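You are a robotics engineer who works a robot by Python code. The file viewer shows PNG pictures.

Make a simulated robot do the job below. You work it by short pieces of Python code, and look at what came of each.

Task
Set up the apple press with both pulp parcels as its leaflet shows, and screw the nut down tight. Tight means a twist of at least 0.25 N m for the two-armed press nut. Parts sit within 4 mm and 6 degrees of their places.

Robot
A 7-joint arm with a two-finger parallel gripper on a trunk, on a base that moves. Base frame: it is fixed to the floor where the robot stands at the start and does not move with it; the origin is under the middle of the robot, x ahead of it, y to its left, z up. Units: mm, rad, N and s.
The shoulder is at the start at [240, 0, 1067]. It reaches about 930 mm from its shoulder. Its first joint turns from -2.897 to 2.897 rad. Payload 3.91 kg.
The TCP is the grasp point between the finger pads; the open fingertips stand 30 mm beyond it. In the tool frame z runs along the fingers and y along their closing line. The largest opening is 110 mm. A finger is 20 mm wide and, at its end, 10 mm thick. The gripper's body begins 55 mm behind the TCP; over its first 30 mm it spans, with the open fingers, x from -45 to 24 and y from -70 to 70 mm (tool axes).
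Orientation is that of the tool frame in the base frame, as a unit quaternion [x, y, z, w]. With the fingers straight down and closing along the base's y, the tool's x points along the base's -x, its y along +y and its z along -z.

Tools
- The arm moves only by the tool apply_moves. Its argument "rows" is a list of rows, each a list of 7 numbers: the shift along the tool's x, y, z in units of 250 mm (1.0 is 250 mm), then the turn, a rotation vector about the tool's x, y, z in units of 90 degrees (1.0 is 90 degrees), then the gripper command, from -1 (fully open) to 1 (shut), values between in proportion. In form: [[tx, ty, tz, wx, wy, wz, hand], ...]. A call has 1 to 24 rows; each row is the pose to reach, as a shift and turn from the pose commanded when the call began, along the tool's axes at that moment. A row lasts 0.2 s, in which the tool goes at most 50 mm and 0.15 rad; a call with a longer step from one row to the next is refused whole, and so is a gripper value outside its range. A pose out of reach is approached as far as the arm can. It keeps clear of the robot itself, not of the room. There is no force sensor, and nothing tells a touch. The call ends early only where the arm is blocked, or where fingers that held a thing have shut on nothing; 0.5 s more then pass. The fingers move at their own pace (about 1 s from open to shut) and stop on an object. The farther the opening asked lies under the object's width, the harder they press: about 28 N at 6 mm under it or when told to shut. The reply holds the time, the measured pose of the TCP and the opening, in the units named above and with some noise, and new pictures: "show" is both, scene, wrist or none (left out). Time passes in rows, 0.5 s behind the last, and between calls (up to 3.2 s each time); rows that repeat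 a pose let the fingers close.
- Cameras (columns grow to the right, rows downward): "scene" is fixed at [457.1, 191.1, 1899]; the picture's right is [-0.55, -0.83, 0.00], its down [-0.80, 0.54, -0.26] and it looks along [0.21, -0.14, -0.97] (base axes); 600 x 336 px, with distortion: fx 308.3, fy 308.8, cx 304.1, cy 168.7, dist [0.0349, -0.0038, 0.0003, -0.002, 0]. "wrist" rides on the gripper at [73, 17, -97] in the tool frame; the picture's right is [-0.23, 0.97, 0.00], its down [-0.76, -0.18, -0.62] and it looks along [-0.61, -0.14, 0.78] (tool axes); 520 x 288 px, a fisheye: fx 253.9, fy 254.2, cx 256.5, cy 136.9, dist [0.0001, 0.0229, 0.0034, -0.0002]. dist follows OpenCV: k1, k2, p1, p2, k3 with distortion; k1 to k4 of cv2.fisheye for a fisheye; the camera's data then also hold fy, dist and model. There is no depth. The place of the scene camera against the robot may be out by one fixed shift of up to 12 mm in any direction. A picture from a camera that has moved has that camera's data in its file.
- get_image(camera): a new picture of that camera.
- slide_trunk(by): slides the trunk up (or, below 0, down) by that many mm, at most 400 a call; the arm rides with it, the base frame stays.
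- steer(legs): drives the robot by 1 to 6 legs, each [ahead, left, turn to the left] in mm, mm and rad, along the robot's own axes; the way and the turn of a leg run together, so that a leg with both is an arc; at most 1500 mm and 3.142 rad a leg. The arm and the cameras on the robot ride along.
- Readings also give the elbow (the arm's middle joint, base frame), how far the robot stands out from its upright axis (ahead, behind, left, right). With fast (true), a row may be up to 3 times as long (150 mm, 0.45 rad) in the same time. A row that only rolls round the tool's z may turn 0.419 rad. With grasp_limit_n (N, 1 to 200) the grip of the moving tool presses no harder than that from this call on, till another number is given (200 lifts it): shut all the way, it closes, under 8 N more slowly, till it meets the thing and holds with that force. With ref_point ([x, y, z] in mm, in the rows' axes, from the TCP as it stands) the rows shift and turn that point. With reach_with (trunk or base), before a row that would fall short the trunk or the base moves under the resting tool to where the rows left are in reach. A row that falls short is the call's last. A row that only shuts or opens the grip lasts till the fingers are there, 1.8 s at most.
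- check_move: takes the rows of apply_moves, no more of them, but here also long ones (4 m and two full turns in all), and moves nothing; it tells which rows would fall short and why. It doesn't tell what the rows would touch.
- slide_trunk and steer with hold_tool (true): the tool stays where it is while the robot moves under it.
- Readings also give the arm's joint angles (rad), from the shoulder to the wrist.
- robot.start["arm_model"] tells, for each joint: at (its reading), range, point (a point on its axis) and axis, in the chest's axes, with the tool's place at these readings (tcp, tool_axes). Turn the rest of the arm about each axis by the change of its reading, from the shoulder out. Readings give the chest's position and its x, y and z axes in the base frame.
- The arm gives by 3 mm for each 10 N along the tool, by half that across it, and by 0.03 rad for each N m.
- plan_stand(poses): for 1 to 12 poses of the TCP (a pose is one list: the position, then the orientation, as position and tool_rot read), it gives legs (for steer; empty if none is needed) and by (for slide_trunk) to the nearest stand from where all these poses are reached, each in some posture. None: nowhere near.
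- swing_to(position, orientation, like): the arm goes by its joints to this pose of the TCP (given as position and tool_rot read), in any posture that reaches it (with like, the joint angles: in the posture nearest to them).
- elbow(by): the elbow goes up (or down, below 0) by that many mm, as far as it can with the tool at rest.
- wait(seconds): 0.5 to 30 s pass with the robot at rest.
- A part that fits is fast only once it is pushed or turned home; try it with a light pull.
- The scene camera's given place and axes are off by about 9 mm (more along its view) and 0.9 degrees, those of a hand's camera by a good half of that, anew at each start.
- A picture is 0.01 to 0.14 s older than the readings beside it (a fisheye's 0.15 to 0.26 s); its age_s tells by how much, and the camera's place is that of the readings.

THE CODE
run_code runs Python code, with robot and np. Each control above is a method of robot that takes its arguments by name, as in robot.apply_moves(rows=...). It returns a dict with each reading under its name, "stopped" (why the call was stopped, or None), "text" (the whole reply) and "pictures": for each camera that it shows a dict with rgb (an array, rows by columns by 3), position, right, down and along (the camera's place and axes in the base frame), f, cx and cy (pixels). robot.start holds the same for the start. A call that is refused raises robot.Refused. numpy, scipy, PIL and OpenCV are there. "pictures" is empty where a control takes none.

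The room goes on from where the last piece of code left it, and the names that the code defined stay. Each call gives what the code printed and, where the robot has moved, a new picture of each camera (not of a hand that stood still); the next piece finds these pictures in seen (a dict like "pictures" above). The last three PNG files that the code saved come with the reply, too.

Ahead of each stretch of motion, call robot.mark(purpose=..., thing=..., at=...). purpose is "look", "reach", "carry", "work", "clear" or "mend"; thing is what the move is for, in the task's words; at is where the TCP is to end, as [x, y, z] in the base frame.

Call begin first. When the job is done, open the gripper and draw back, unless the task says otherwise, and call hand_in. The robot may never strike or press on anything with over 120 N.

Request:
begin()

```text
The code runs in /workdir/runs/start0.
clock: 0.0
position: [415.5, 287.7, 1140.4]
tool_rot: [0.0, 1.0, 0.0, 0.001]
gripper_width: 109.9
joint angles: [0.087, 1.883, -0.946, 2.04, -0.974, 1.936, -0.972]
elbow: [578.2, -2.6, 1196.4]
trunk travel left (down, up): [-582.0, 100.0]
robot x, y, heading: [-0.6, 1.0, -0.0]
stands out: [653.0, 340.0, 358.0, 340.0]
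chest position: [140.3, 0.1, 1067.4]
chest axes: [[1.0, 0.0, 0.0], [0.0, 1.0, 0.0], [0.0, 0.0, 1.0]]
at 0 s; pictures: scene, wrist
```

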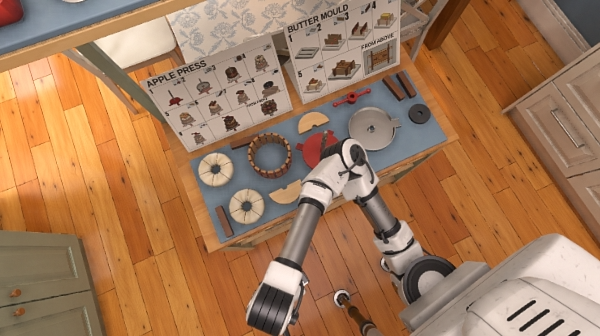

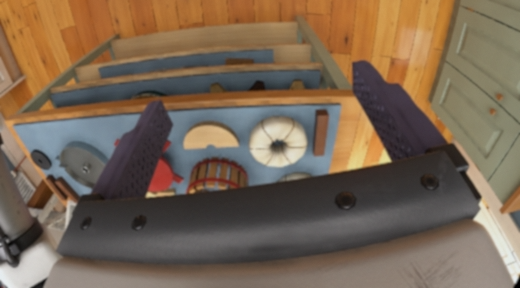

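```python
from PIL import Image
import cv2, json
st=robot.start
print({k:v for k,v in st.items() if k not in('pictures',)})
for c,p in st['pictures'].items():
    print(c,{k:v for k,v in p.items() if k!='rgb'})
def crop(img,x0,y0,x1,y1,s,name):
    im=Image.fromarray(np.asarray(img).astype(np.uint8)).crop((x0,y0,x1,y1)).resize((int((x1-x0)*s),int((y1-y0)*s)),Image.LANCZOS)
    im.save(name)
crop(st['pictures']['scene']['rgb'],130,20,310,165,7,'a.png')
crop(st['pictures']['scene']['rgb'],180,60,460,260,5,'b.png')
```

```text
{'stopped': None, 'text': 'clock: 0.0\nposition: [415.5, 287.7, 1140.4]\ntool_rot: [0.0, 1.0, 0.0, 0.001]\ngripper_width: 109.9\njoint angles: [0.087, 1.883, -0.946, 2.04, -0.974, 1.936, -0.972]\nelbow: [578.2, -2.6, 1196.4]\ntrunk travel left (down, up): [-582.0, 100.0]\nrobot x, y, heading: [-0.6, 1.0, -0.0]\nstands out: [653.0, 340.0, 358.0, 340.0]\nchest position: [140.3, 0.1, 1067.4]\nchest axes: [[1.0, 0.0, 0.0], [0.0, 1.0, 0.0], [0.0, 0.0, 1.0]]', 'clock': 0.0, 'position': [415.5, 287.7, 1140.4], 'tool_rot': [0.0, 1.0, 0.0, 0.001], 'gripper_width': 109.9, 'joint angles': [0.087, 1.883, -0.946, 2.04, -0.974, 1.936, -0.972], 'elbow': [578.2, -2.6, 1196.4], 'trunk travel left (down, up)': [-582.0, 100.0], 'robot x, y, heading': [-0.6, 1.0, -0.0], 'stands out': [653.0, 340.0, 358.0, 340.0], 'chest position': [140.3, 0.1, 1067.4], 'chest axes': [[1.0, 0.0, 0.0], [0.0, 1.0, 0.0], [0.0, 0.0, 1.0]], 'arm_model': {'at': [0.08639, 1.88286, -0.94614, 2.04012, -0.9732, 1.93627, -0.9725], 'range': [[-2.86234, 2.86234], [-1.15192, 2.16421], [-2.56563, 2.56563], [0.03491, 2.56563], [-2.86234, 2.86234], [-2.00713, 2.00713], [-3.00197, 3.00197]], 'point': [[100.0, 0.0, 100.0], [100.0, 0.0, 0.0], [202.4, -8.9, 33.2], [437.5, -0.5, 130.1], [405.0, 99.0, 189.9],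 [276.2, 287.9, 277.4], [276.2, 287.9, 207.4]], 'axis': [[0.0, 0.0, -1.0], [-0.0863, -0.9963, 0.0], [0.9482, -0.0821, 0.307], [-0.2985, -0.5612, 0.772], [-0.526, 0.7717, 0.3575], [-0.8263, -0.5632, -0.0001], [0.0, 0.0001, -1.0]], 'slides': [False, False, False, False, False, False, False], 'tcp': [276.2, 287.9, 72.4], 'tool_axes': [[-1.0, 0.0, 0.0], [0.0, 1.0, 0.0001], [0.0, 0.0001, -1.0]]}}
scene {'position': array([ 457.1,  191.1, 1899. ]), 'right': array([-0.5548, -0.832 ,  0.    ]), 'down': array([-0.804 ,  0.5362, -0.2569]), 'along': array([ 0.2137, -0.1425, -0.9664]), 'f': 308.3, 'cx': 304.1, 'cy': 168.7, 'fy': 308.8, 'dist': array([ 0.0349, -0.0038,  0.0003, -0.002 ,  0.    ]), 'model': 'radial', 'age_s': 0.039}
wrist {'position': array([ 342.8,  305.8, 1236.8]), 'right': array([2.273e-01, 9.738e-01, 2.000e-04]), 'down': array([ 0.7611, -0.1778,  0.6238]), 'along': array([ 0.6075, -0.1416, -0.7816]), 'f': 253.9, 'cx': 256.5, 'cy': 136.9, 'fy': 254.2, 'dist': array([ 0.0001,  0.0229,  0.0034, -0.0002]), 'model': 'fisheye', 'age_s': 0.234}
at 0 s; pictures: a.png, b.png
```

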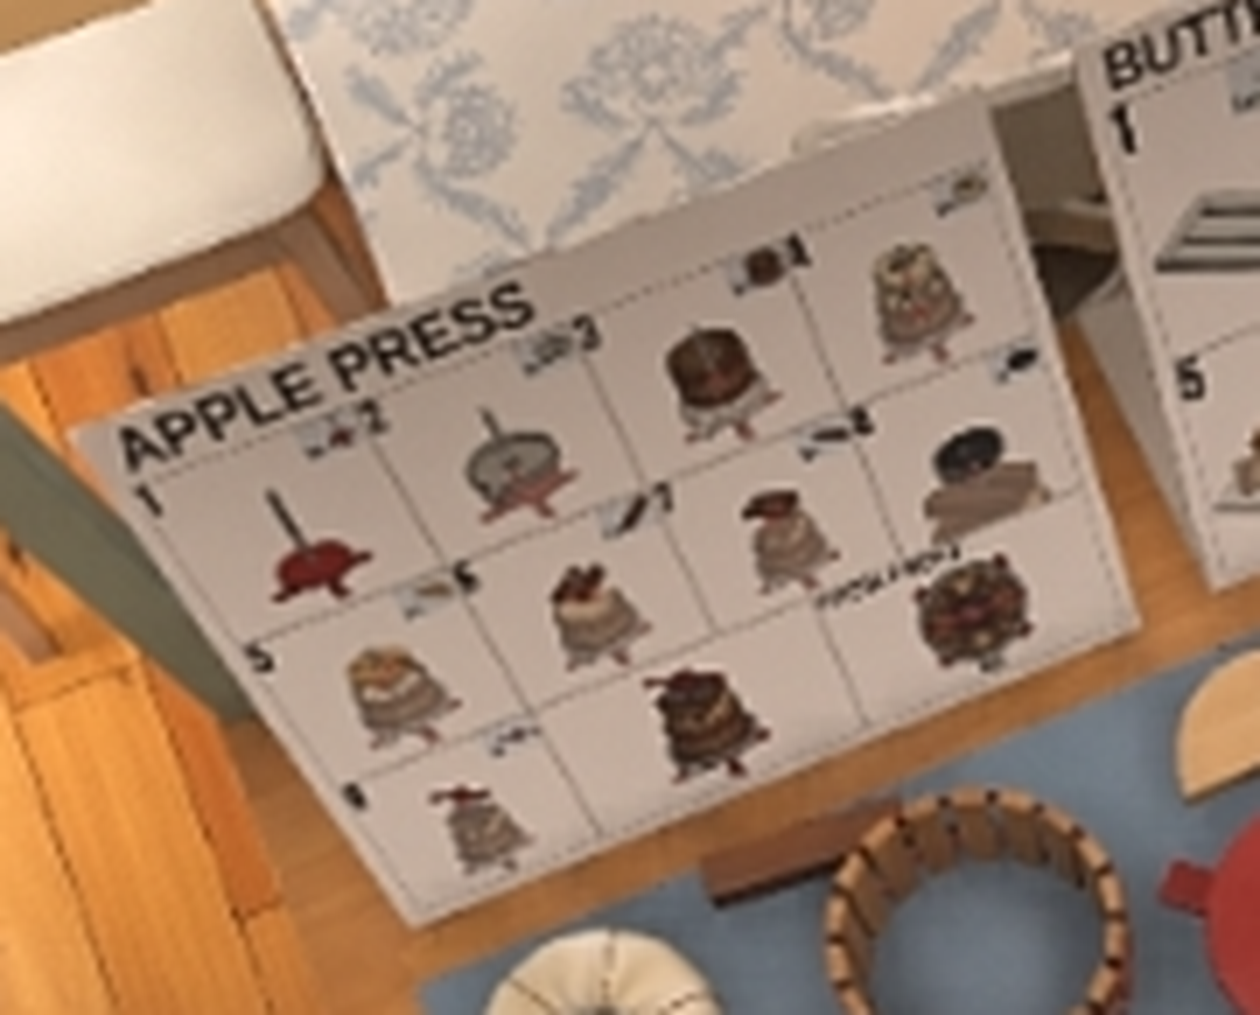

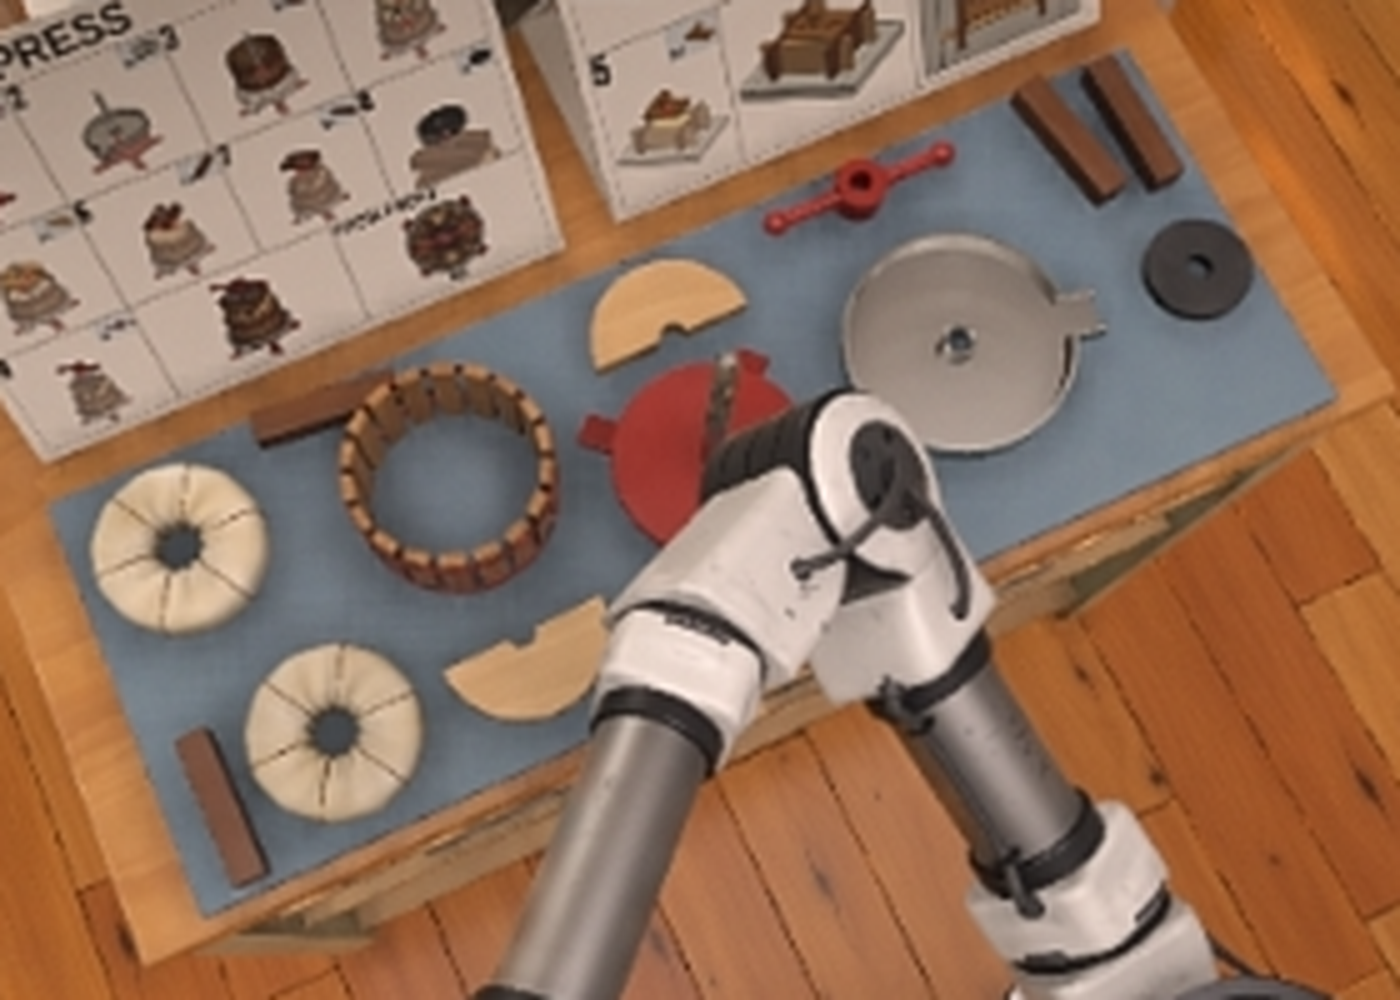

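```python
from scipy.spatial.transform import Rotation as Rot
def avg(cam,n=8):
    ps=[robot.get_image(camera=cam) for i in range(n)]
    ps=[p['pictures'][cam] if 'pictures' in p else p for p in ps]
    p=dict(ps[-1]); p['rgb']=np.mean([np.asarray(q['rgb'],float) for q in ps],0)
    for k in('position','right','down','along'): p[k]=np.mean([q[k] for q in ps],0)
    return p
r=robot.get_image(camera='scene'); print(r.keys(), r['text'])
S0=avg('scene',12); W0=avg('wrist',8)
print(robot.get_image(camera='scene')['text'])
def warp(img,src,w,h,name):
    M=cv2.getPerspectiveTransform(np.float32(src),np.float32([[0,0],[w,0],[w,h],[0,h]]))
    o=cv2.warpPerspective(np.float32(img),M,(w,h),flags=cv2.INTER_LANCZOS4)
    Image.fromarray(np.clip(o,0,255).astype(np.uint8)).save(name)
src=np.array([[68,425],[985,90],[1140,625],[412,928]])/7+[130,20]-0.5
warp(S0['rgb']*1.3,src,1500,1050,'a.png')
crop(W0['rgb'],0,60,380,230,4,'b.png')
```

```text
dict_keys(['stopped', 'text', 'taken', 'pictures']) taken
taken
at 0 s; pictures: a.png, b.png
```

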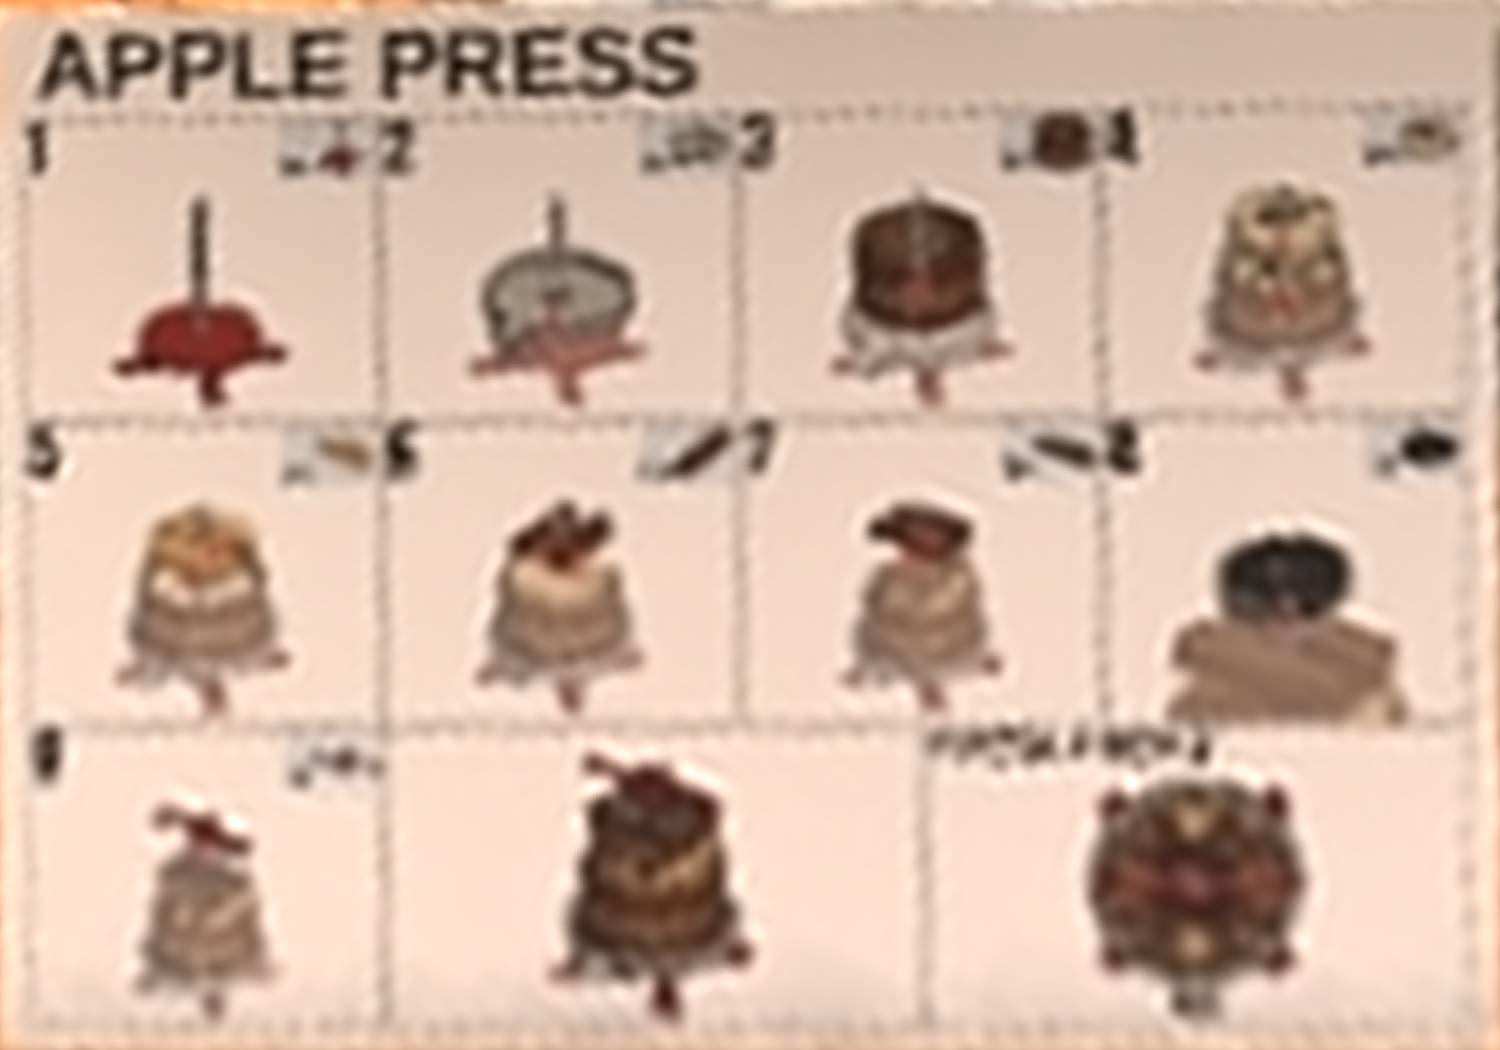

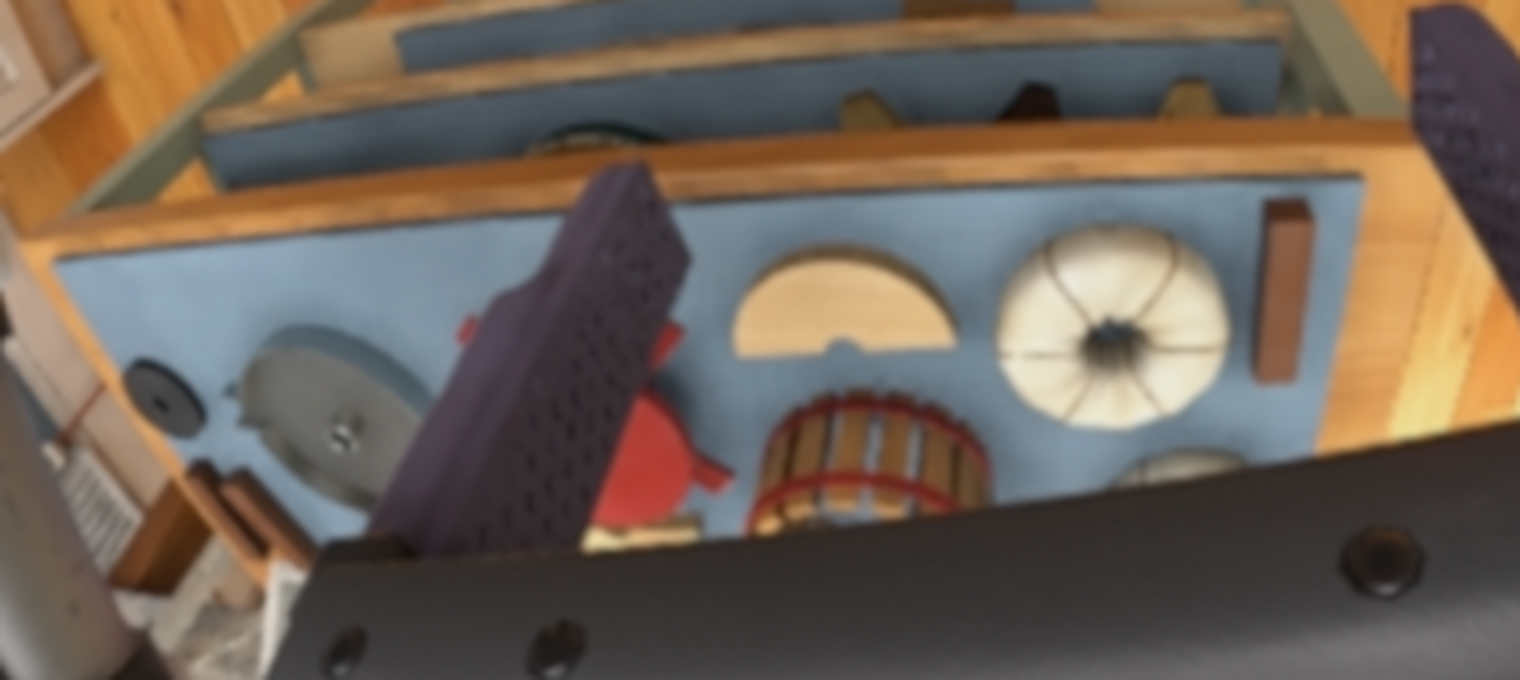

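```python
def KD(p):
    return np.array([[p['f'],0,p['cx']],[0,p['fy'],p['cy']],[0,0,1.]]),np.array(p['dist'],float)
def camR(p):
    R=np.array([p['right'],p['down'],p['along']],float).T
    u,s,vt=np.linalg.svd(R); return u@vt
def ray(p,uv):
    K,D=KD(p); uv=np.array(uv,float).reshape(-1,1,2)
    if p['model']=='fisheye':
        m=(uv.reshape(-1,2)-[K[0,2],K[1,2]])/[K[0,0],K[1,1]]
        td=np.linalg.norm(m,axis=1); t=td.copy()
        for i in range(20):
            t=t-(t*(1+D[0]*t**2+D[1]*t**4+D[2]*t**6+D[3]*t**8)-td)/(1+3*D[0]*t**2+5*D[1]*t**4+7*D[2]*t**6+9*D[3]*t**8)
        d=np.c_[m/np.maximum(td,1e-9)[:,None]*np.sin(t)[:,None],np.cos(t)]
    else:
        n=cv2.undistortPoints(uv,K,D).reshape(-1,2); d=np.c_[n,np.ones(len(n))]; d/=np.linalg.norm(d,axis=1)[:,None]
    return d@camR(p).T
def proj(p,P):
    K,D=KD(p); P=np.array(P,float).reshape(-1,3); c=(P-p['position'])@camR(p)
    if p['model']=='fisheye':
        r=np.hypot(c[:,0],c[:,1]); t=np.arctan2(r,c[:,2]); td=t*(1+D[0]*t**2+D[1]*t**4+D[2]*t**6+D[3]*t**8)
        m=c[:,:2]/np.maximum(r,1e-9)[:,None]*td[:,None]
        return m*[K[0,0],K[1,1]]+[K[0,2],K[1,2]]
    return cv2.projectPoints(c.reshape(-1,1,3),np.zeros(3),np.zeros(3),K,D)[0].reshape(-1,2)
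def onz(p,uv,z):
    d=ray(p,uv); o=np.array(p['position']); return o+d*((z-o[2])/d[:,2])[:,None]
def tri(*obs):
    A=np.zeros((3,3));b=np.zeros(3);L=[]
    for p,uv in obs:
        d=ray(p,uv)[0];M=np.eye(3)-np.outer(d,d);A+=M;b+=M@p['position'];L.append((M,p['position']))
    X=np.linalg.solve(A,b); return X,[round(float(np.linalg.norm(M@(X-o))),1) for M,o in L]
np.set_printoptions(precision=2,suppress=True,linewidth=160)
sb=lambda x,y:np.array([x,y])/5+[180,60]-0.5
wb=lambda x,y:np.array([x,y])/4+[0,60]-0.5
pairs={'matNL':((205,917),(1362,178)),'matNR':((1338,400),(56,260)),'parcel':((331,733),(1113,343)),'halfL':((443,672),(958,347)),'halfR':((603,596),(735,358)),'washer':((1199,267),(164,403)),'tray':((958,340),(344,434)),'blk1':((194,733),(1273,382)),'blk2':((248,880),(1288,210)),'tabNL':((145,965),(1425,143))}
for k,(a,b) in pairs.items(): print(k,*tri((S0,sb(*a)),(W0,wb(*b))))
```

```text
matNL [641.12 416.64 793.57] [0.0, 0.0]
matNR [ 486.97 -496.45  780.84] [9.9, 9.9]
parcel [693.95 273.36 828.  ] [3.0, 3.0]
halfL [690.38 187.2  812.68] [2.1, 2.1]
halfR [671.75  60.48 812.33] [4.1, 4.1]
washer [ 629.46 -470.79  796.38] [10.4, 10.4]
tray [ 684.15 -276.12  806.68] [9.1, 9.1]
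blk1 [749.38 355.04 820.64] [0.9, 0.9]
blk2 [643.86 375.12 806.99] [2.1, 2.1]
tabNL [640.59 465.91 770.94] [5.9, 5.9]
at 0 s; pictures: none, as the robot has not moved
```

```python
from PIL import ImageDraw
def ortho(p,z,xr,yr,s,name=None,grid=50,gain=1.0,marks=()):
    # picture: up=+x, left=+y
    xs=xr[1]-(np.arange(int((xr[1]-xr[0])*s))+.5)/s; ys=yr[1]-(np.arange(int((yr[1]-yr[0])*s))+.5)/s
    X,Y=np.meshgrid(xs,ys,indexing='ij'); uv=proj(p,np.c_[X.ravel(),Y.ravel(),np.full(X.size,z)]).astype(np.float32)
    o=cv2.remap(np.float32(p['rgb']),uv[:,0].reshape(X.shape),uv[:,1].reshape(X.shape),cv2.INTER_CUBIC)
    im=Image.fromarray(np.clip(o*gain,0,255).astype(np.uint8)); d=ImageDraw.Draw(im,'RGBA')
    if grid:
        for x in range(int(np.ceil(xr[0]/grid))*grid,int(xr[1])+1,grid):
            v=(xr[1]-x)*s; d.line([0,v,im.size[0],v],fill=(0,255,0,70)); d.text((2,v),str(x),fill=(255,255,0,255))
        for y in range(int(np.ceil(yr[0]/grid))*grid,int(yr[1])+1,grid):
            u=(yr[1]-y)*s; d.line([u,0,u,im.size[1]],fill=(0,255,0,70)); d.text((u+2,2),str(y),fill=(255,255,0,255))
    for m in marks:
        u=(yr[1]-m[1])*s;v=(xr[1]-m[0])*s;r=(m[2] if len(m)>2 else 1)*s
        d.ellipse([u-r,v-r,u+r,v+r],outline=(0,255,255,255))
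    if name: im.save(name)
    return im
ortho(S0,797,(450,1100),(-600,520),1.4,'a.png')
```

```text
at 0 s; pictures: a.png
```

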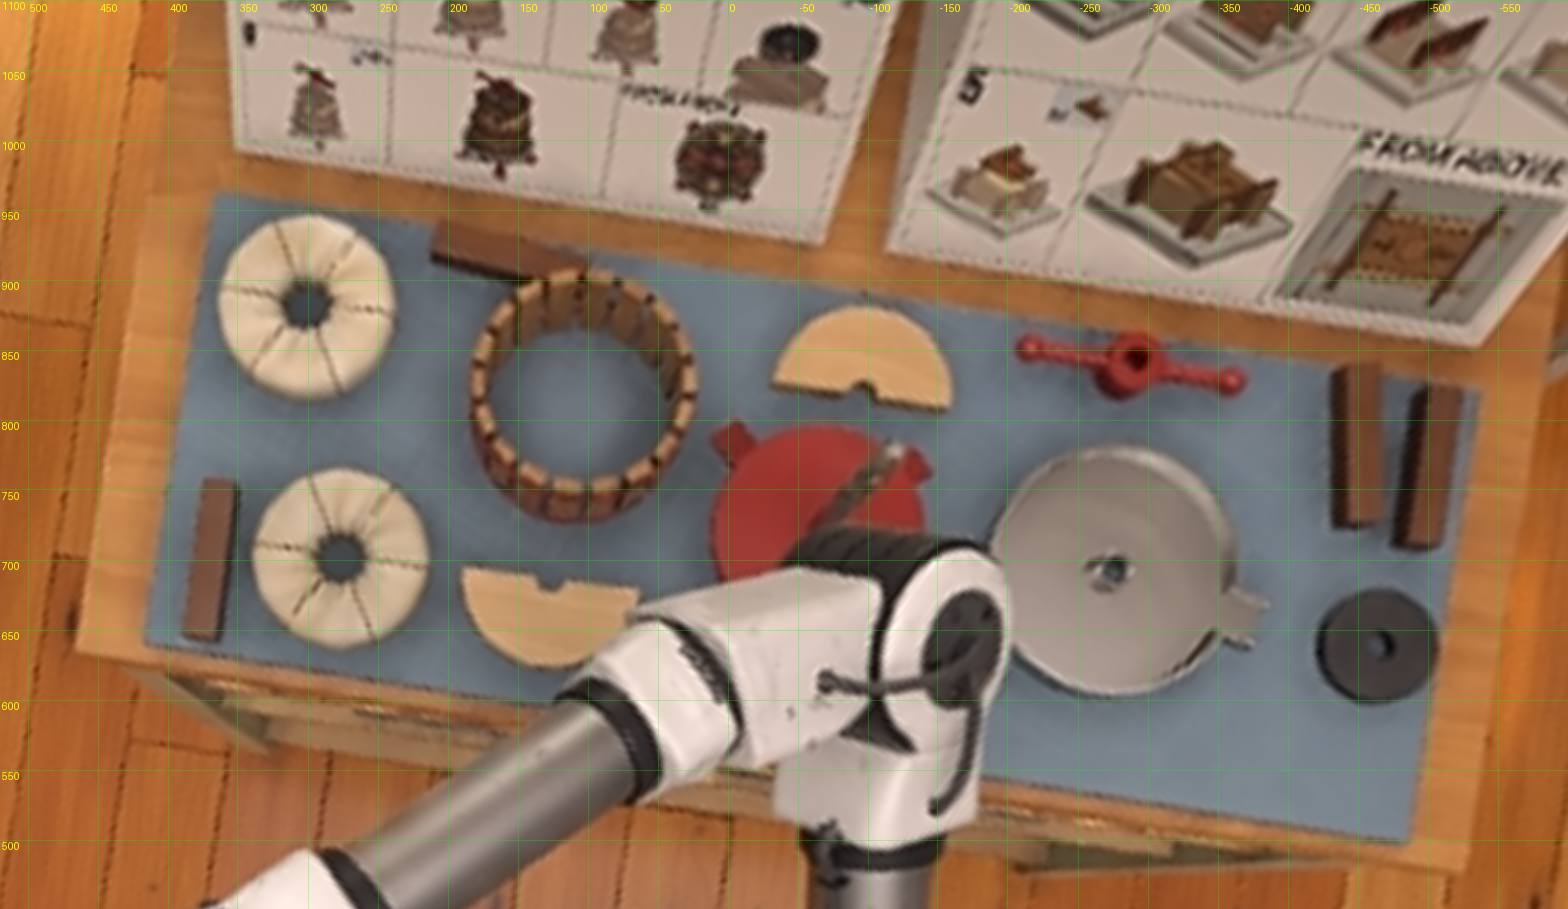

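```python
from scipy.spatial.transform import Slerp
from scipy.interpolate import CubicSpline, PchipInterpolator
R0=Rot.from_quat([0,1,0,0])
def ori(yaw=0,pitch=0,roll=0):
    # yaw about base z; pitch>0: fingers point ahead (away from camera side); roll about the yawed x
    return Rot.from_euler('z',yaw,degrees=True)*Rot.from_euler('x',roll,degrees=True)*Rot.from_euler('y',-pitch,degrees=True)*R0
C={'p':np.array([416.2,287.9,1139.8]),'R':R0,'w':110.}
g_of=lambda w:float(np.clip(1-2*w/110.,-1,1))
def plan(wps,v=40,wr=0.125,blend=30,ease=True):
    """wps: list of (pos,R or None,width or None). Rounded polyline, eased."""
    P=[C['p']];Rs=[C['R']];W=[C['w']]
    for w in wps:
        P.append(np.array(w[0],float));Rs.append(w[1] if len(w)>1 and w[1] is not None else Rs[-1]);W.append(w[2] if len(w)>2 and w[2] is not None else W[-1])
    P=np.array(P);seg=[max(np.linalg.norm(P[i+1]-P[i])/v,(Rs[i].inv()*Rs[i+1]).magnitude()/wr,1e-3) for i in range(len(P)-1)]
    T=np.r_[0,np.cumsum(seg)];sl=Slerp(T,Rot.concatenate(Rs))
    lin=lambda t:np.array([np.interp(t,T,P[:,k]) for k in range(3)])
    def pos(t):
        for i in range(1,len(P)-1):
            b=min(blend/v,seg[i-1]/2,seg[i]/2)
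            if b>0 and abs(t-T[i])<b:
                u=(t-T[i]+b)/(2*b);return (1-u)**2*lin(T[i]-b)+2*u*(1-u)*P[i]+u*u*lin(T[i]+b)
        return lin(t)
    L=T[-1]
    n=max(1,int(np.ceil(L+(1.4 if ease and L>0.3 else 0))))
    wt=np.ones(n)
    if ease and n>2:
        for i,f in enumerate((0.45,0.85)): wt[i]=min(wt[i],f);wt[-1-i]=min(wt[-1-i],f)
    ts=np.minimum(np.cumsum(wt)/wt.sum()*L,L)
    return [(pos(t),sl(t),float(np.interp(t,T,W))) for t in ts]
def torows(poses):
    Ri=C['R'].inv()
    return [[*map(float,Ri.apply(p-C['p'])/250),*map(float,(Ri*R).as_rotvec()/(np.pi/2)),g_of(w)] for p,R,w in poses]
LOG=[]
def report(r):
    e=np.array(r['position'])-C['p'];er=(Rot.from_quat(r['tool_rot'])*C['R'].inv()).as_rotvec()
    print('t',r['clock'],'pos',r['position'],'err',e,'rot err(deg)',np.degrees(er),'w',r['gripper_width'],'stopped',r['stopped'],'\n   q',r['joint angles'],'elbow',r['elbow'],'chest',r['chest position'])
def run(poses,**kw):
    for i in range(0,len(poses),24):
        ch=poses[i:i+24];r=robot.apply_moves(rows=torows(ch),**kw)
        C['p'],C['R'],C['w']=np.array(ch[-1][0]),ch[-1][1],ch[-1][2];LOG.append((dict(C),r));report(r)
        if r['stopped']: print(r['text']);break
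    return r
def go(wps,v=40,wr=0.125,blend=30,**kw): return run(plan(wps,v,wr,blend),**kw)
def grip(w,**kw): return run([(C['p'],C['R'],w)],**kw)
def check(wps):
    r=robot.check_move(rows=torows([(np.array(w[0],float),w[1],C['w']) for w in wps]));print(r['text']);return r
V={'S0':S0,'W0':W0}
for i in range(4):
    p=robot.get_image(camera='wrist')['pictures']['wrist'];print(p['position'],p['along']*100,p['right']*100)
check([((620,-20,1130),ori(10)),((700,-300,1000),ori(50)),((755,-325,835),ori(50)),((675,-130,1060),ori(-28)),((675,-130,870),ori(-28))])
K,D=KD(S0)
ok,rv,tv=cv2.solvePnP(np.array([[0,0,0],[420,0,0],[420,297,0],[0,297,0.]]),src,K,D)
Lf=(Rot.from_rotvec(rv.ravel()).apply([[0,0,0],[420,0,0],[420,297,0],[0,297,0.]])+tv.ravel())@camR(S0).T+S0['position'];print(Lf)
crop(S0['rgb'],220,230,340,336,8,'a.png')
crop(W0['rgb'],0,0,520,288,3,'b.png')
```

```text
[ 342.8  305.8 1236.8] [ 60.75 -14.16 -78.16] [22.73 97.38  0.02]
[ 342.8  305.8 1236.8] [ 60.75 -14.16 -78.16] [22.73 97.38  0.02]
[ 342.8  305.8 1236.8] [ 60.75 -14.16 -78.16] [22.73 97.38  0.02]
[ 342.8  305.8 1236.8] [ 60.75 -14.16 -78.16] [22.73 97.38  0.02]
would fall short: row 2, 3, 4 (row 2: joint 6, 7 at its end (1 is at the shoulder); short by 159.0 mm and 0.349 rad; another posture of the arm reaches the last pose; with reach_with the robot looks for a place from which the rows are in reach)
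[[1137.82  324.85 1067.46]
 [1069.93  -89.63 1065.68]
 [ 919.54  -63.9   810.87]
 [ 987.42  350.57  812.65]]
at 0 s; pictures: scene, wrist, a.png, b.png
```

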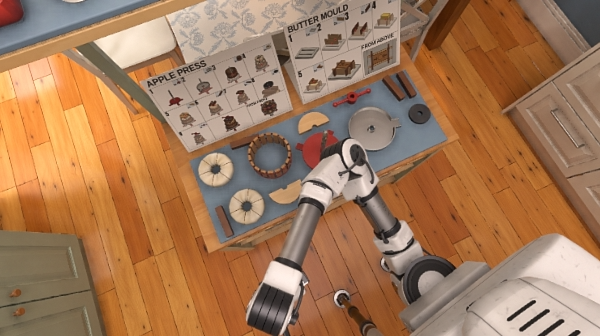

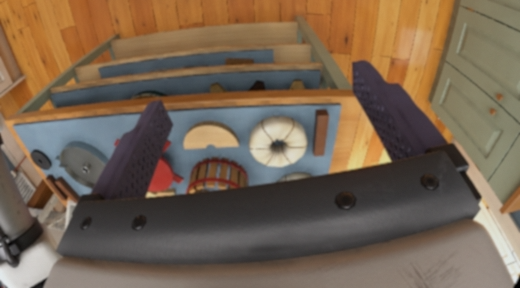

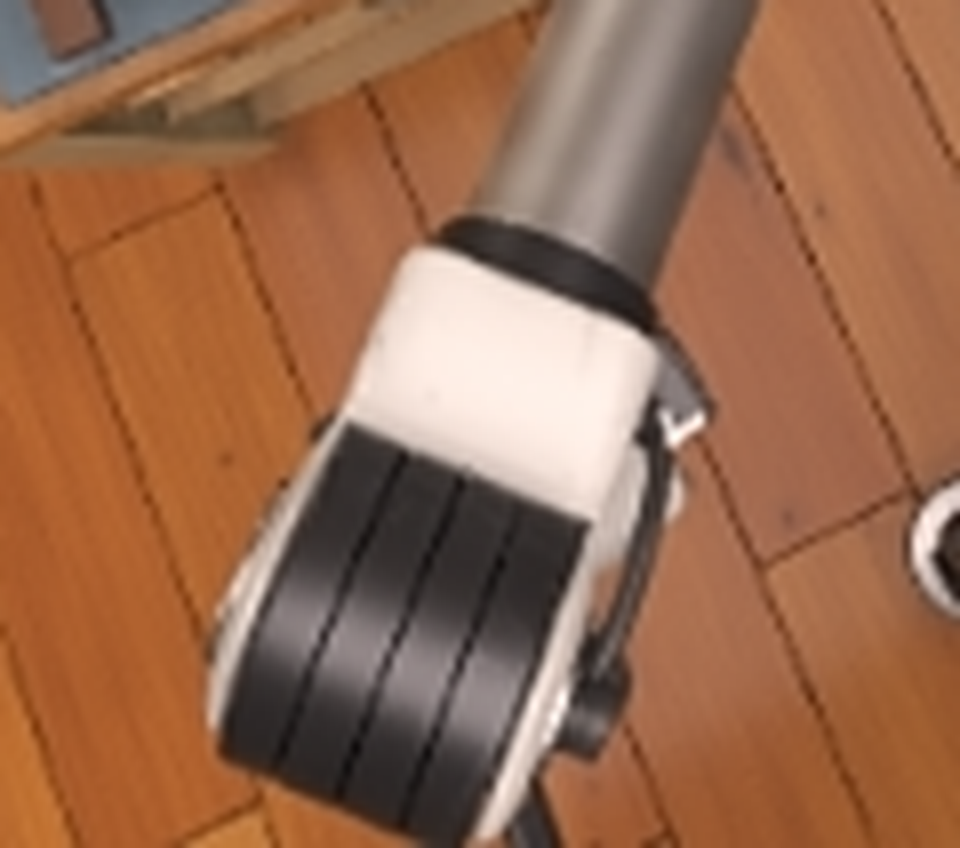

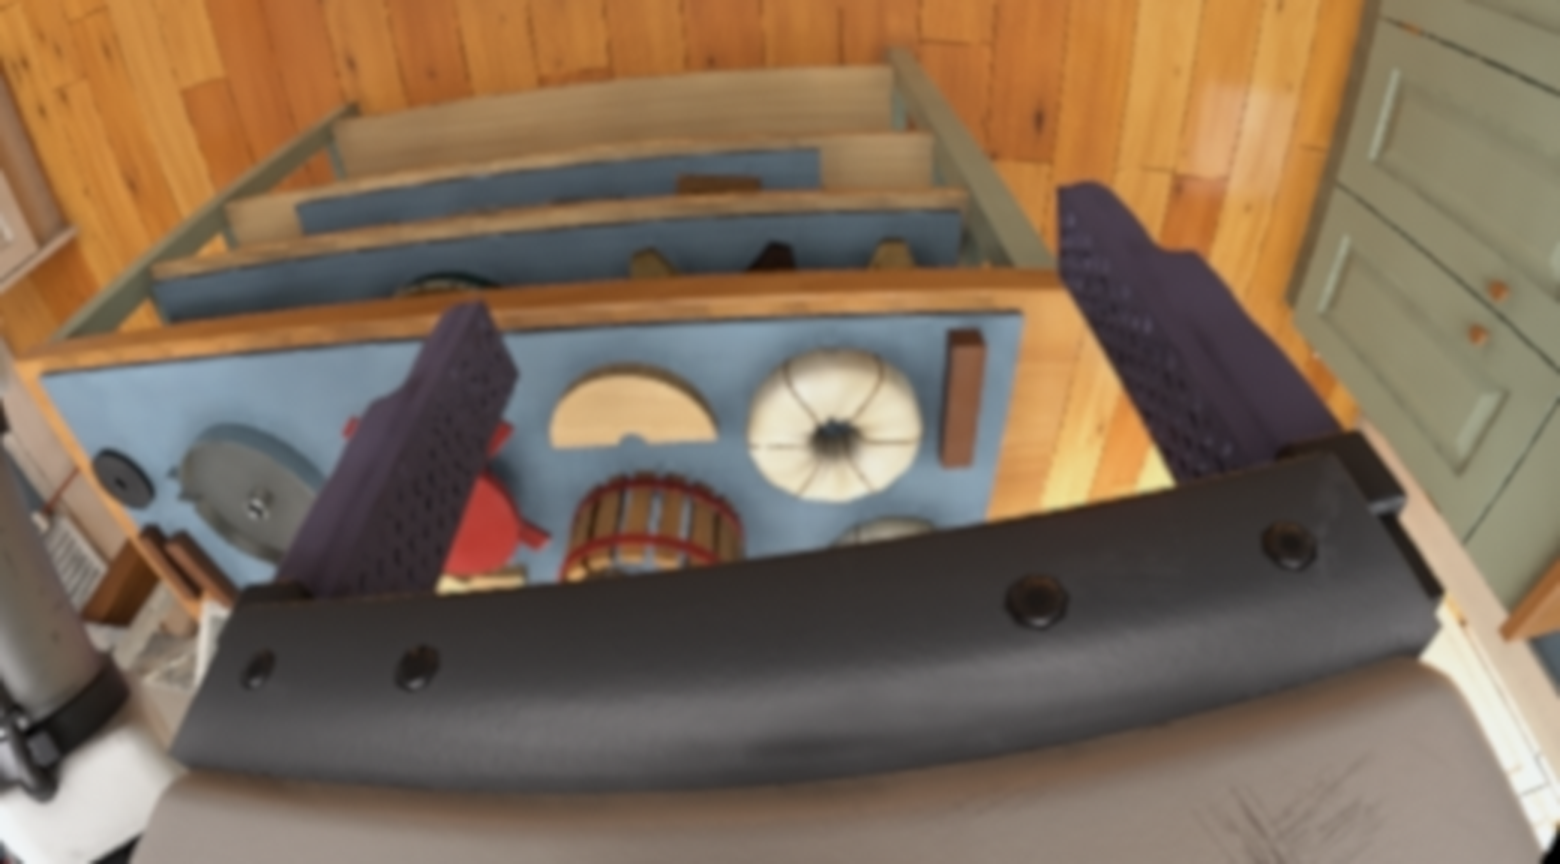

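```python
AM=st['arm_model'];QAT=np.array(AM['at']);QR=np.array(AM['range']);QP=np.array(AM['point']);QA=np.array(AM['axis']);QA=QA/np.linalg.norm(QA,axis=1)[:,None]
CH=np.array([140,0,1067.4])
def fk(q,ch=None):
    ch=CH if ch is None else np.array(ch)
    R=np.eye(3);t=np.zeros(3);pts=[];axs=[]
    for i in range(7):
        pts.append(R@QP[i]+t+ch);axs.append(R@QA[i])
        Ri=cv2.Rodrigues(QA[i]*(q[i]-QAT[i]))[0];ti=QP[i]-Ri@QP[i];t=R@ti+t;R=R@Ri
    return R@np.array(AM['tcp'])+t+ch,R@np.array(AM['tool_axes']).T,np.array(pts),np.array(axs)
def ik(p,R,q0,ch=None,it=60):
    q=np.array(q0,float)
    for k in range(it):
        x,M,pts,axs=fk(q,ch);e=np.r_[(p-x)/400,Rot.from_matrix(R.as_matrix()@M.T).as_rotvec()]
        if np.linalg.norm(e)<1e-5:break
        J=np.r_[np.cross(axs,x-pts).T/400,axs.T];dq=np.linalg.pinv(J)@e;q+=dq*min(1,0.2/np.abs(dq).max())
    return q
q=QAT
for p,y in(((620,-20,1130),0),((660,-200,1050),-20),((700,-300,1000),-40),((700,-300,850),-40),((700,-300,850),-90),((700,-55,1060),-90),((700,-55,1060),-180)):
    q=ik(np.array(p),ori(y),q);print(p,y,q,fk(q)[2][3])
check([((620,-20,1130),ori(0))]);check([((620,-20,1130),ori(-20))]);check([((620,-20,1130),ori(-20)),((660,-200,1050),ori(-40)),((700,-300,850),ori(-40))])
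```

```text
(620, -20, 1130) 0 [ 0.7   1.43 -0.64  1.94 -1.32  2.49 -1.84] [ 529.87 -215.08 1043.96]
(660, -200, 1050) -20 [ 1.01  1.24 -0.69  1.8  -1.81  2.48 -2.27] [ 444.41 -284.4   977.01]
(700, -300, 1000) -40 [ 1.1   1.24 -0.76  1.54 -2.06  2.31 -2.33] [ 420.96 -299.16  974.74]
(700, -300, 850) -40 [ 1.2   0.99 -0.94  1.61 -2.23  2.11 -2.42] [ 379.77 -281.09  887.73]
(700, -300, 850) -90 [ 1.11  0.91 -0.79  1.61 -2.38  2.19 -1.63] [ 394.39 -257.79  866.05]
(700, -55, 1060) -90 [ 0.5   1.15 -0.45  1.8  -2.06  2.68 -0.84] [ 548.05 -149.24  950.49]
(700, -55, 1060) -180 [ 0.28  1.09 -0.18  1.8  -2.58  2.83  0.35] [564.08 -84.95 931.05]
every row is in reach
every row is in reach
every row is in reach
at 0 s; pictures: scene, wrist
```

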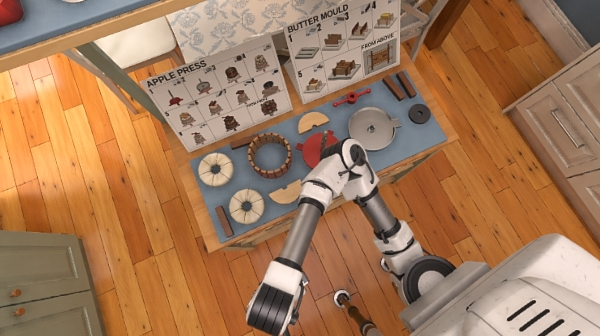

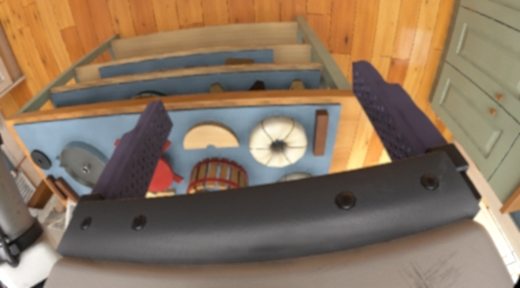

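```python
robot.mark(purpose='reach',thing='juice tray of the apple press',at=[719,-192,835])
r=go([((640,-10,1110),ori(-12))],v=45)
def snap(name,n=6,scene=True):
    W=avg('wrist',n);W['cmd']=dict(C);W['r']={k:v for k,v in LOG[-1][1].items() if k!='pictures'};V['W'+name]=W
    if scene: S=avg('scene',n);S['cmd']=dict(C);V['S'+name]=S
    print('cam',W['position'],'from cmd',C['p']+C['R'].apply([73,17,-97]))
    return W
W=snap('1')
crop(W['rgb'],0,0,520,220,3,'a.png');crop(V['S1']['rgb'],180,60,460,260,5,'b.png')
```

```text
t 2.5 pos [639.3, -11.0, 1110.1] err [-0.7 -1.   0.1] rot err(deg) [0.24 0.09 0.07] w 109.9 stopped None 
   q [1.07, 1.888, -1.108, 1.92, -1.091, 1.864, -1.934] elbow [431.3, -282.4, 1193.0] chest [140.2, 0.1, 1067.6]
cam [ 572.6   21.9 1207.6] from cmd [ 572.13   21.81 1207.  ]
at 3 s; pictures: scene, wrist, a.png, b.png
```

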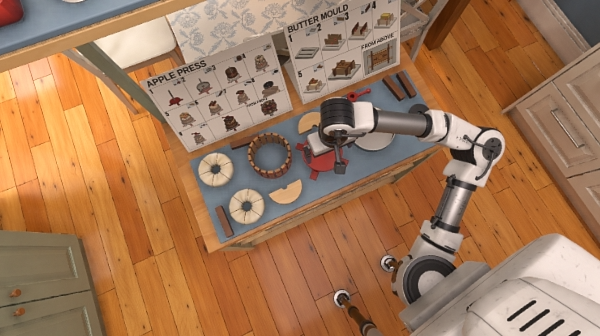

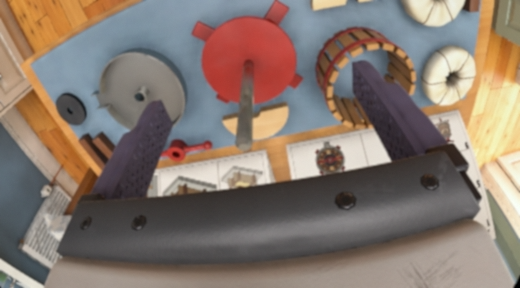

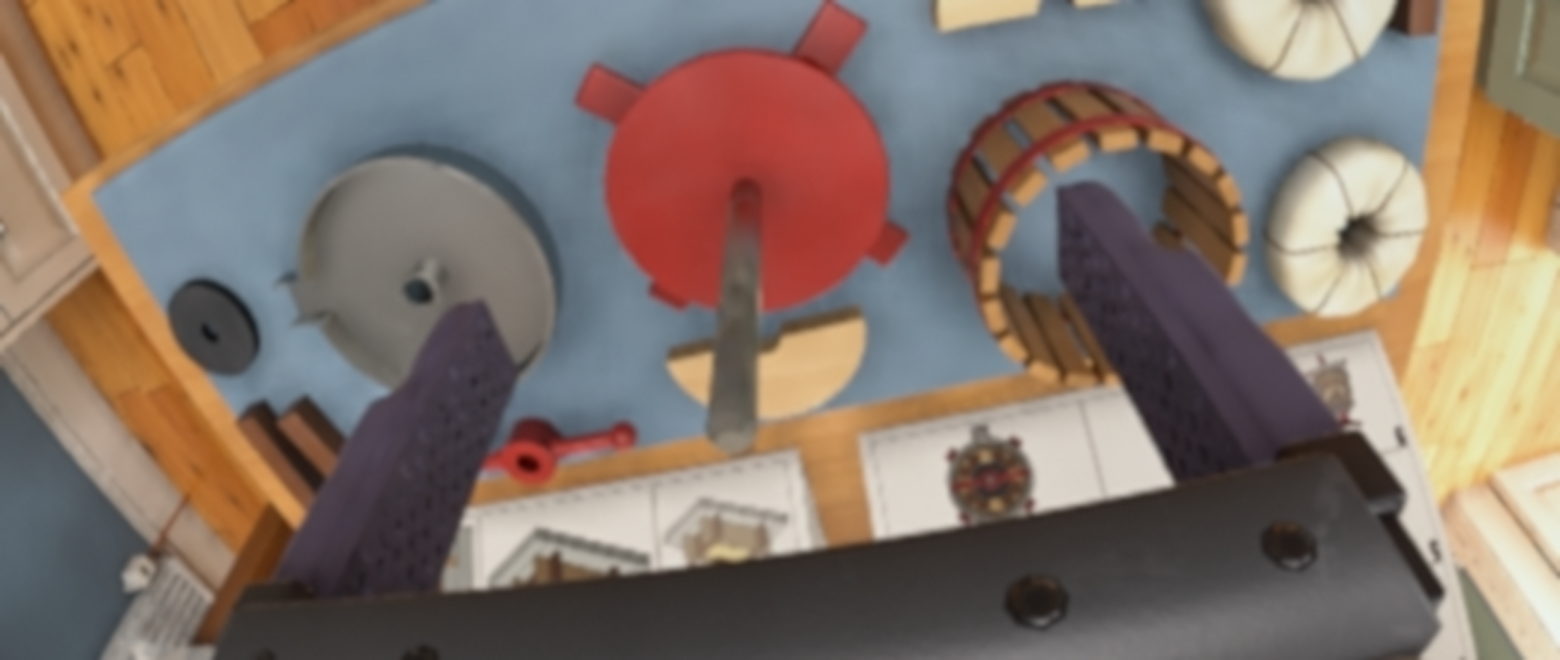

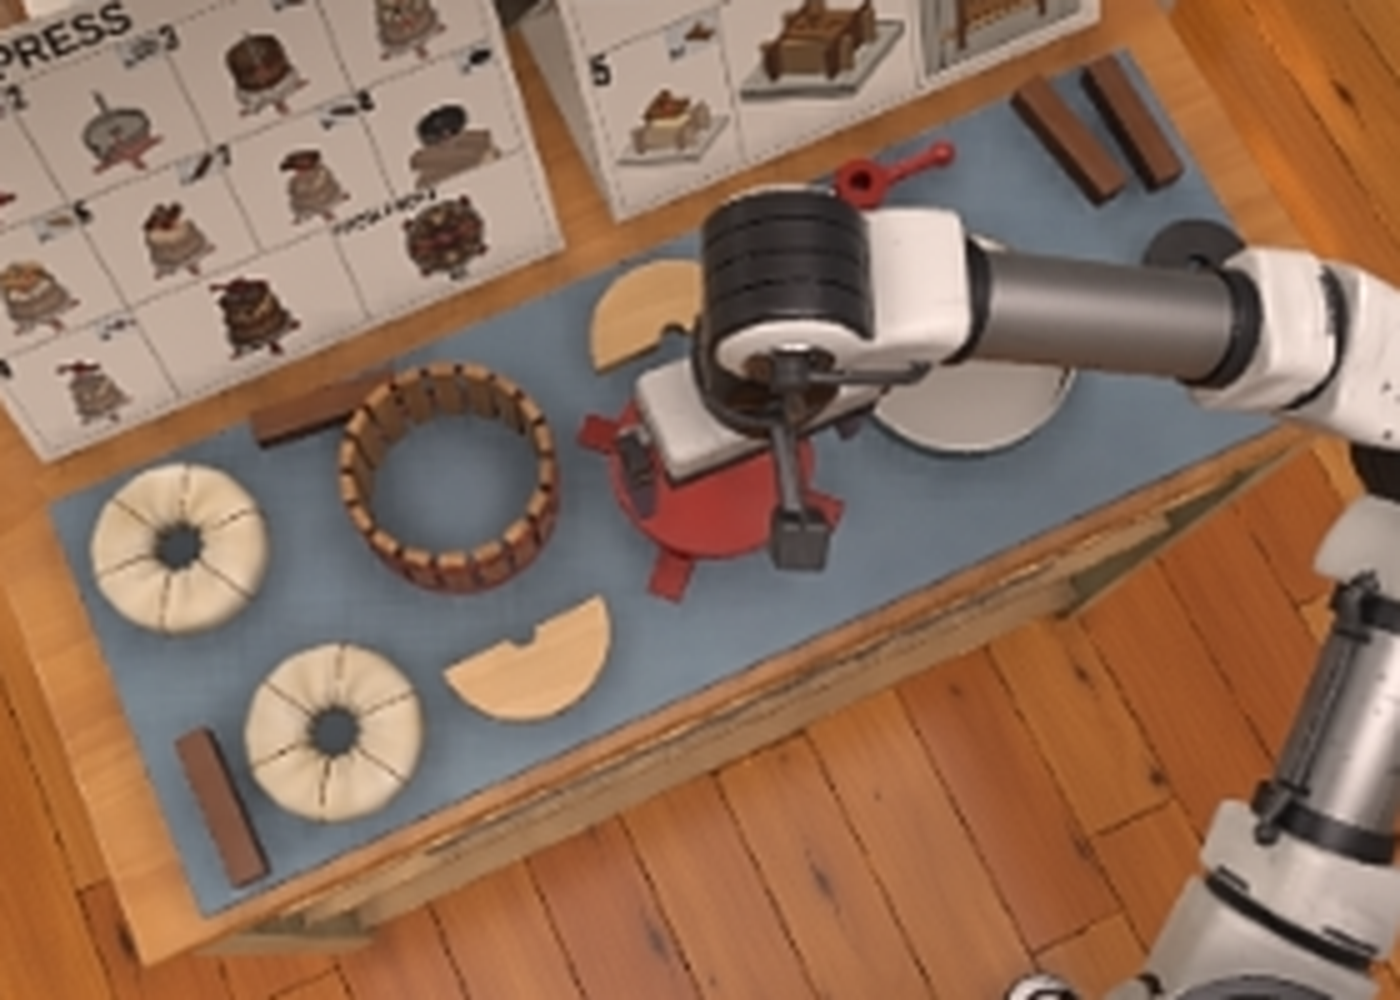

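```python
def zoom(p,x0,y0,x1,y1,s,name,gain=1.,gamma=1.,curves=(),pts=(),tick=10):
    img=p['rgb'] if isinstance(p,dict) else p
    # output pixel (X,Y) <-> u=x0+X/s
    M=np.array([[s,0,-x0*s],[0,s,-y0*s]],float)
    o=cv2.warpAffine(np.float32(img),M,(int((x1-x0)*s),int((y1-y0)*s)),flags=cv2.INTER_CUBIC)
    o=255*np.clip(o*gain/255,0,1)**gamma
    im=Image.fromarray(o.astype(np.uint8));d=ImageDraw.Draw(im,'RGBA')
    if tick:
        for u in range(int(np.ceil(x0/tick))*tick,int(x1),tick): d.line([(u-x0)*s,0,(u-x0)*s,8],fill=(255,255,0,255));d.text(((u-x0)*s+2,8),str(u),fill=(255,255,0,255))
        for v in range(int(np.ceil(y0/tick))*tick,int(y1),tick): d.line([0,(v-y0)*s,8,(v-y0)*s],fill=(255,255,0,255));d.text((10,(v-y0)*s-4),str(v),fill=(255,255,0,255))
    for c in curves:
        c=(np.array(c)-[x0,y0])*s;d.line([tuple(a) for a in c],fill=(0,255,255,200))
    for a in pts:
        X,Y=(np.array(a)-[x0,y0])*s;d.ellipse([X-2,Y-2,X+2,Y+2],fill=(0,255,0,255))
    if name: im.save(name)
    return im
zoom(V['W1'],15,20,215,180,7,'a.png');zoom(V['W1'],180,0,400,190,6,'b.png');zoom(V['S0'],290,70,455,165,9,'c.png')
```

```text
at 3 s; pictures: a.png, b.png, c.png
```

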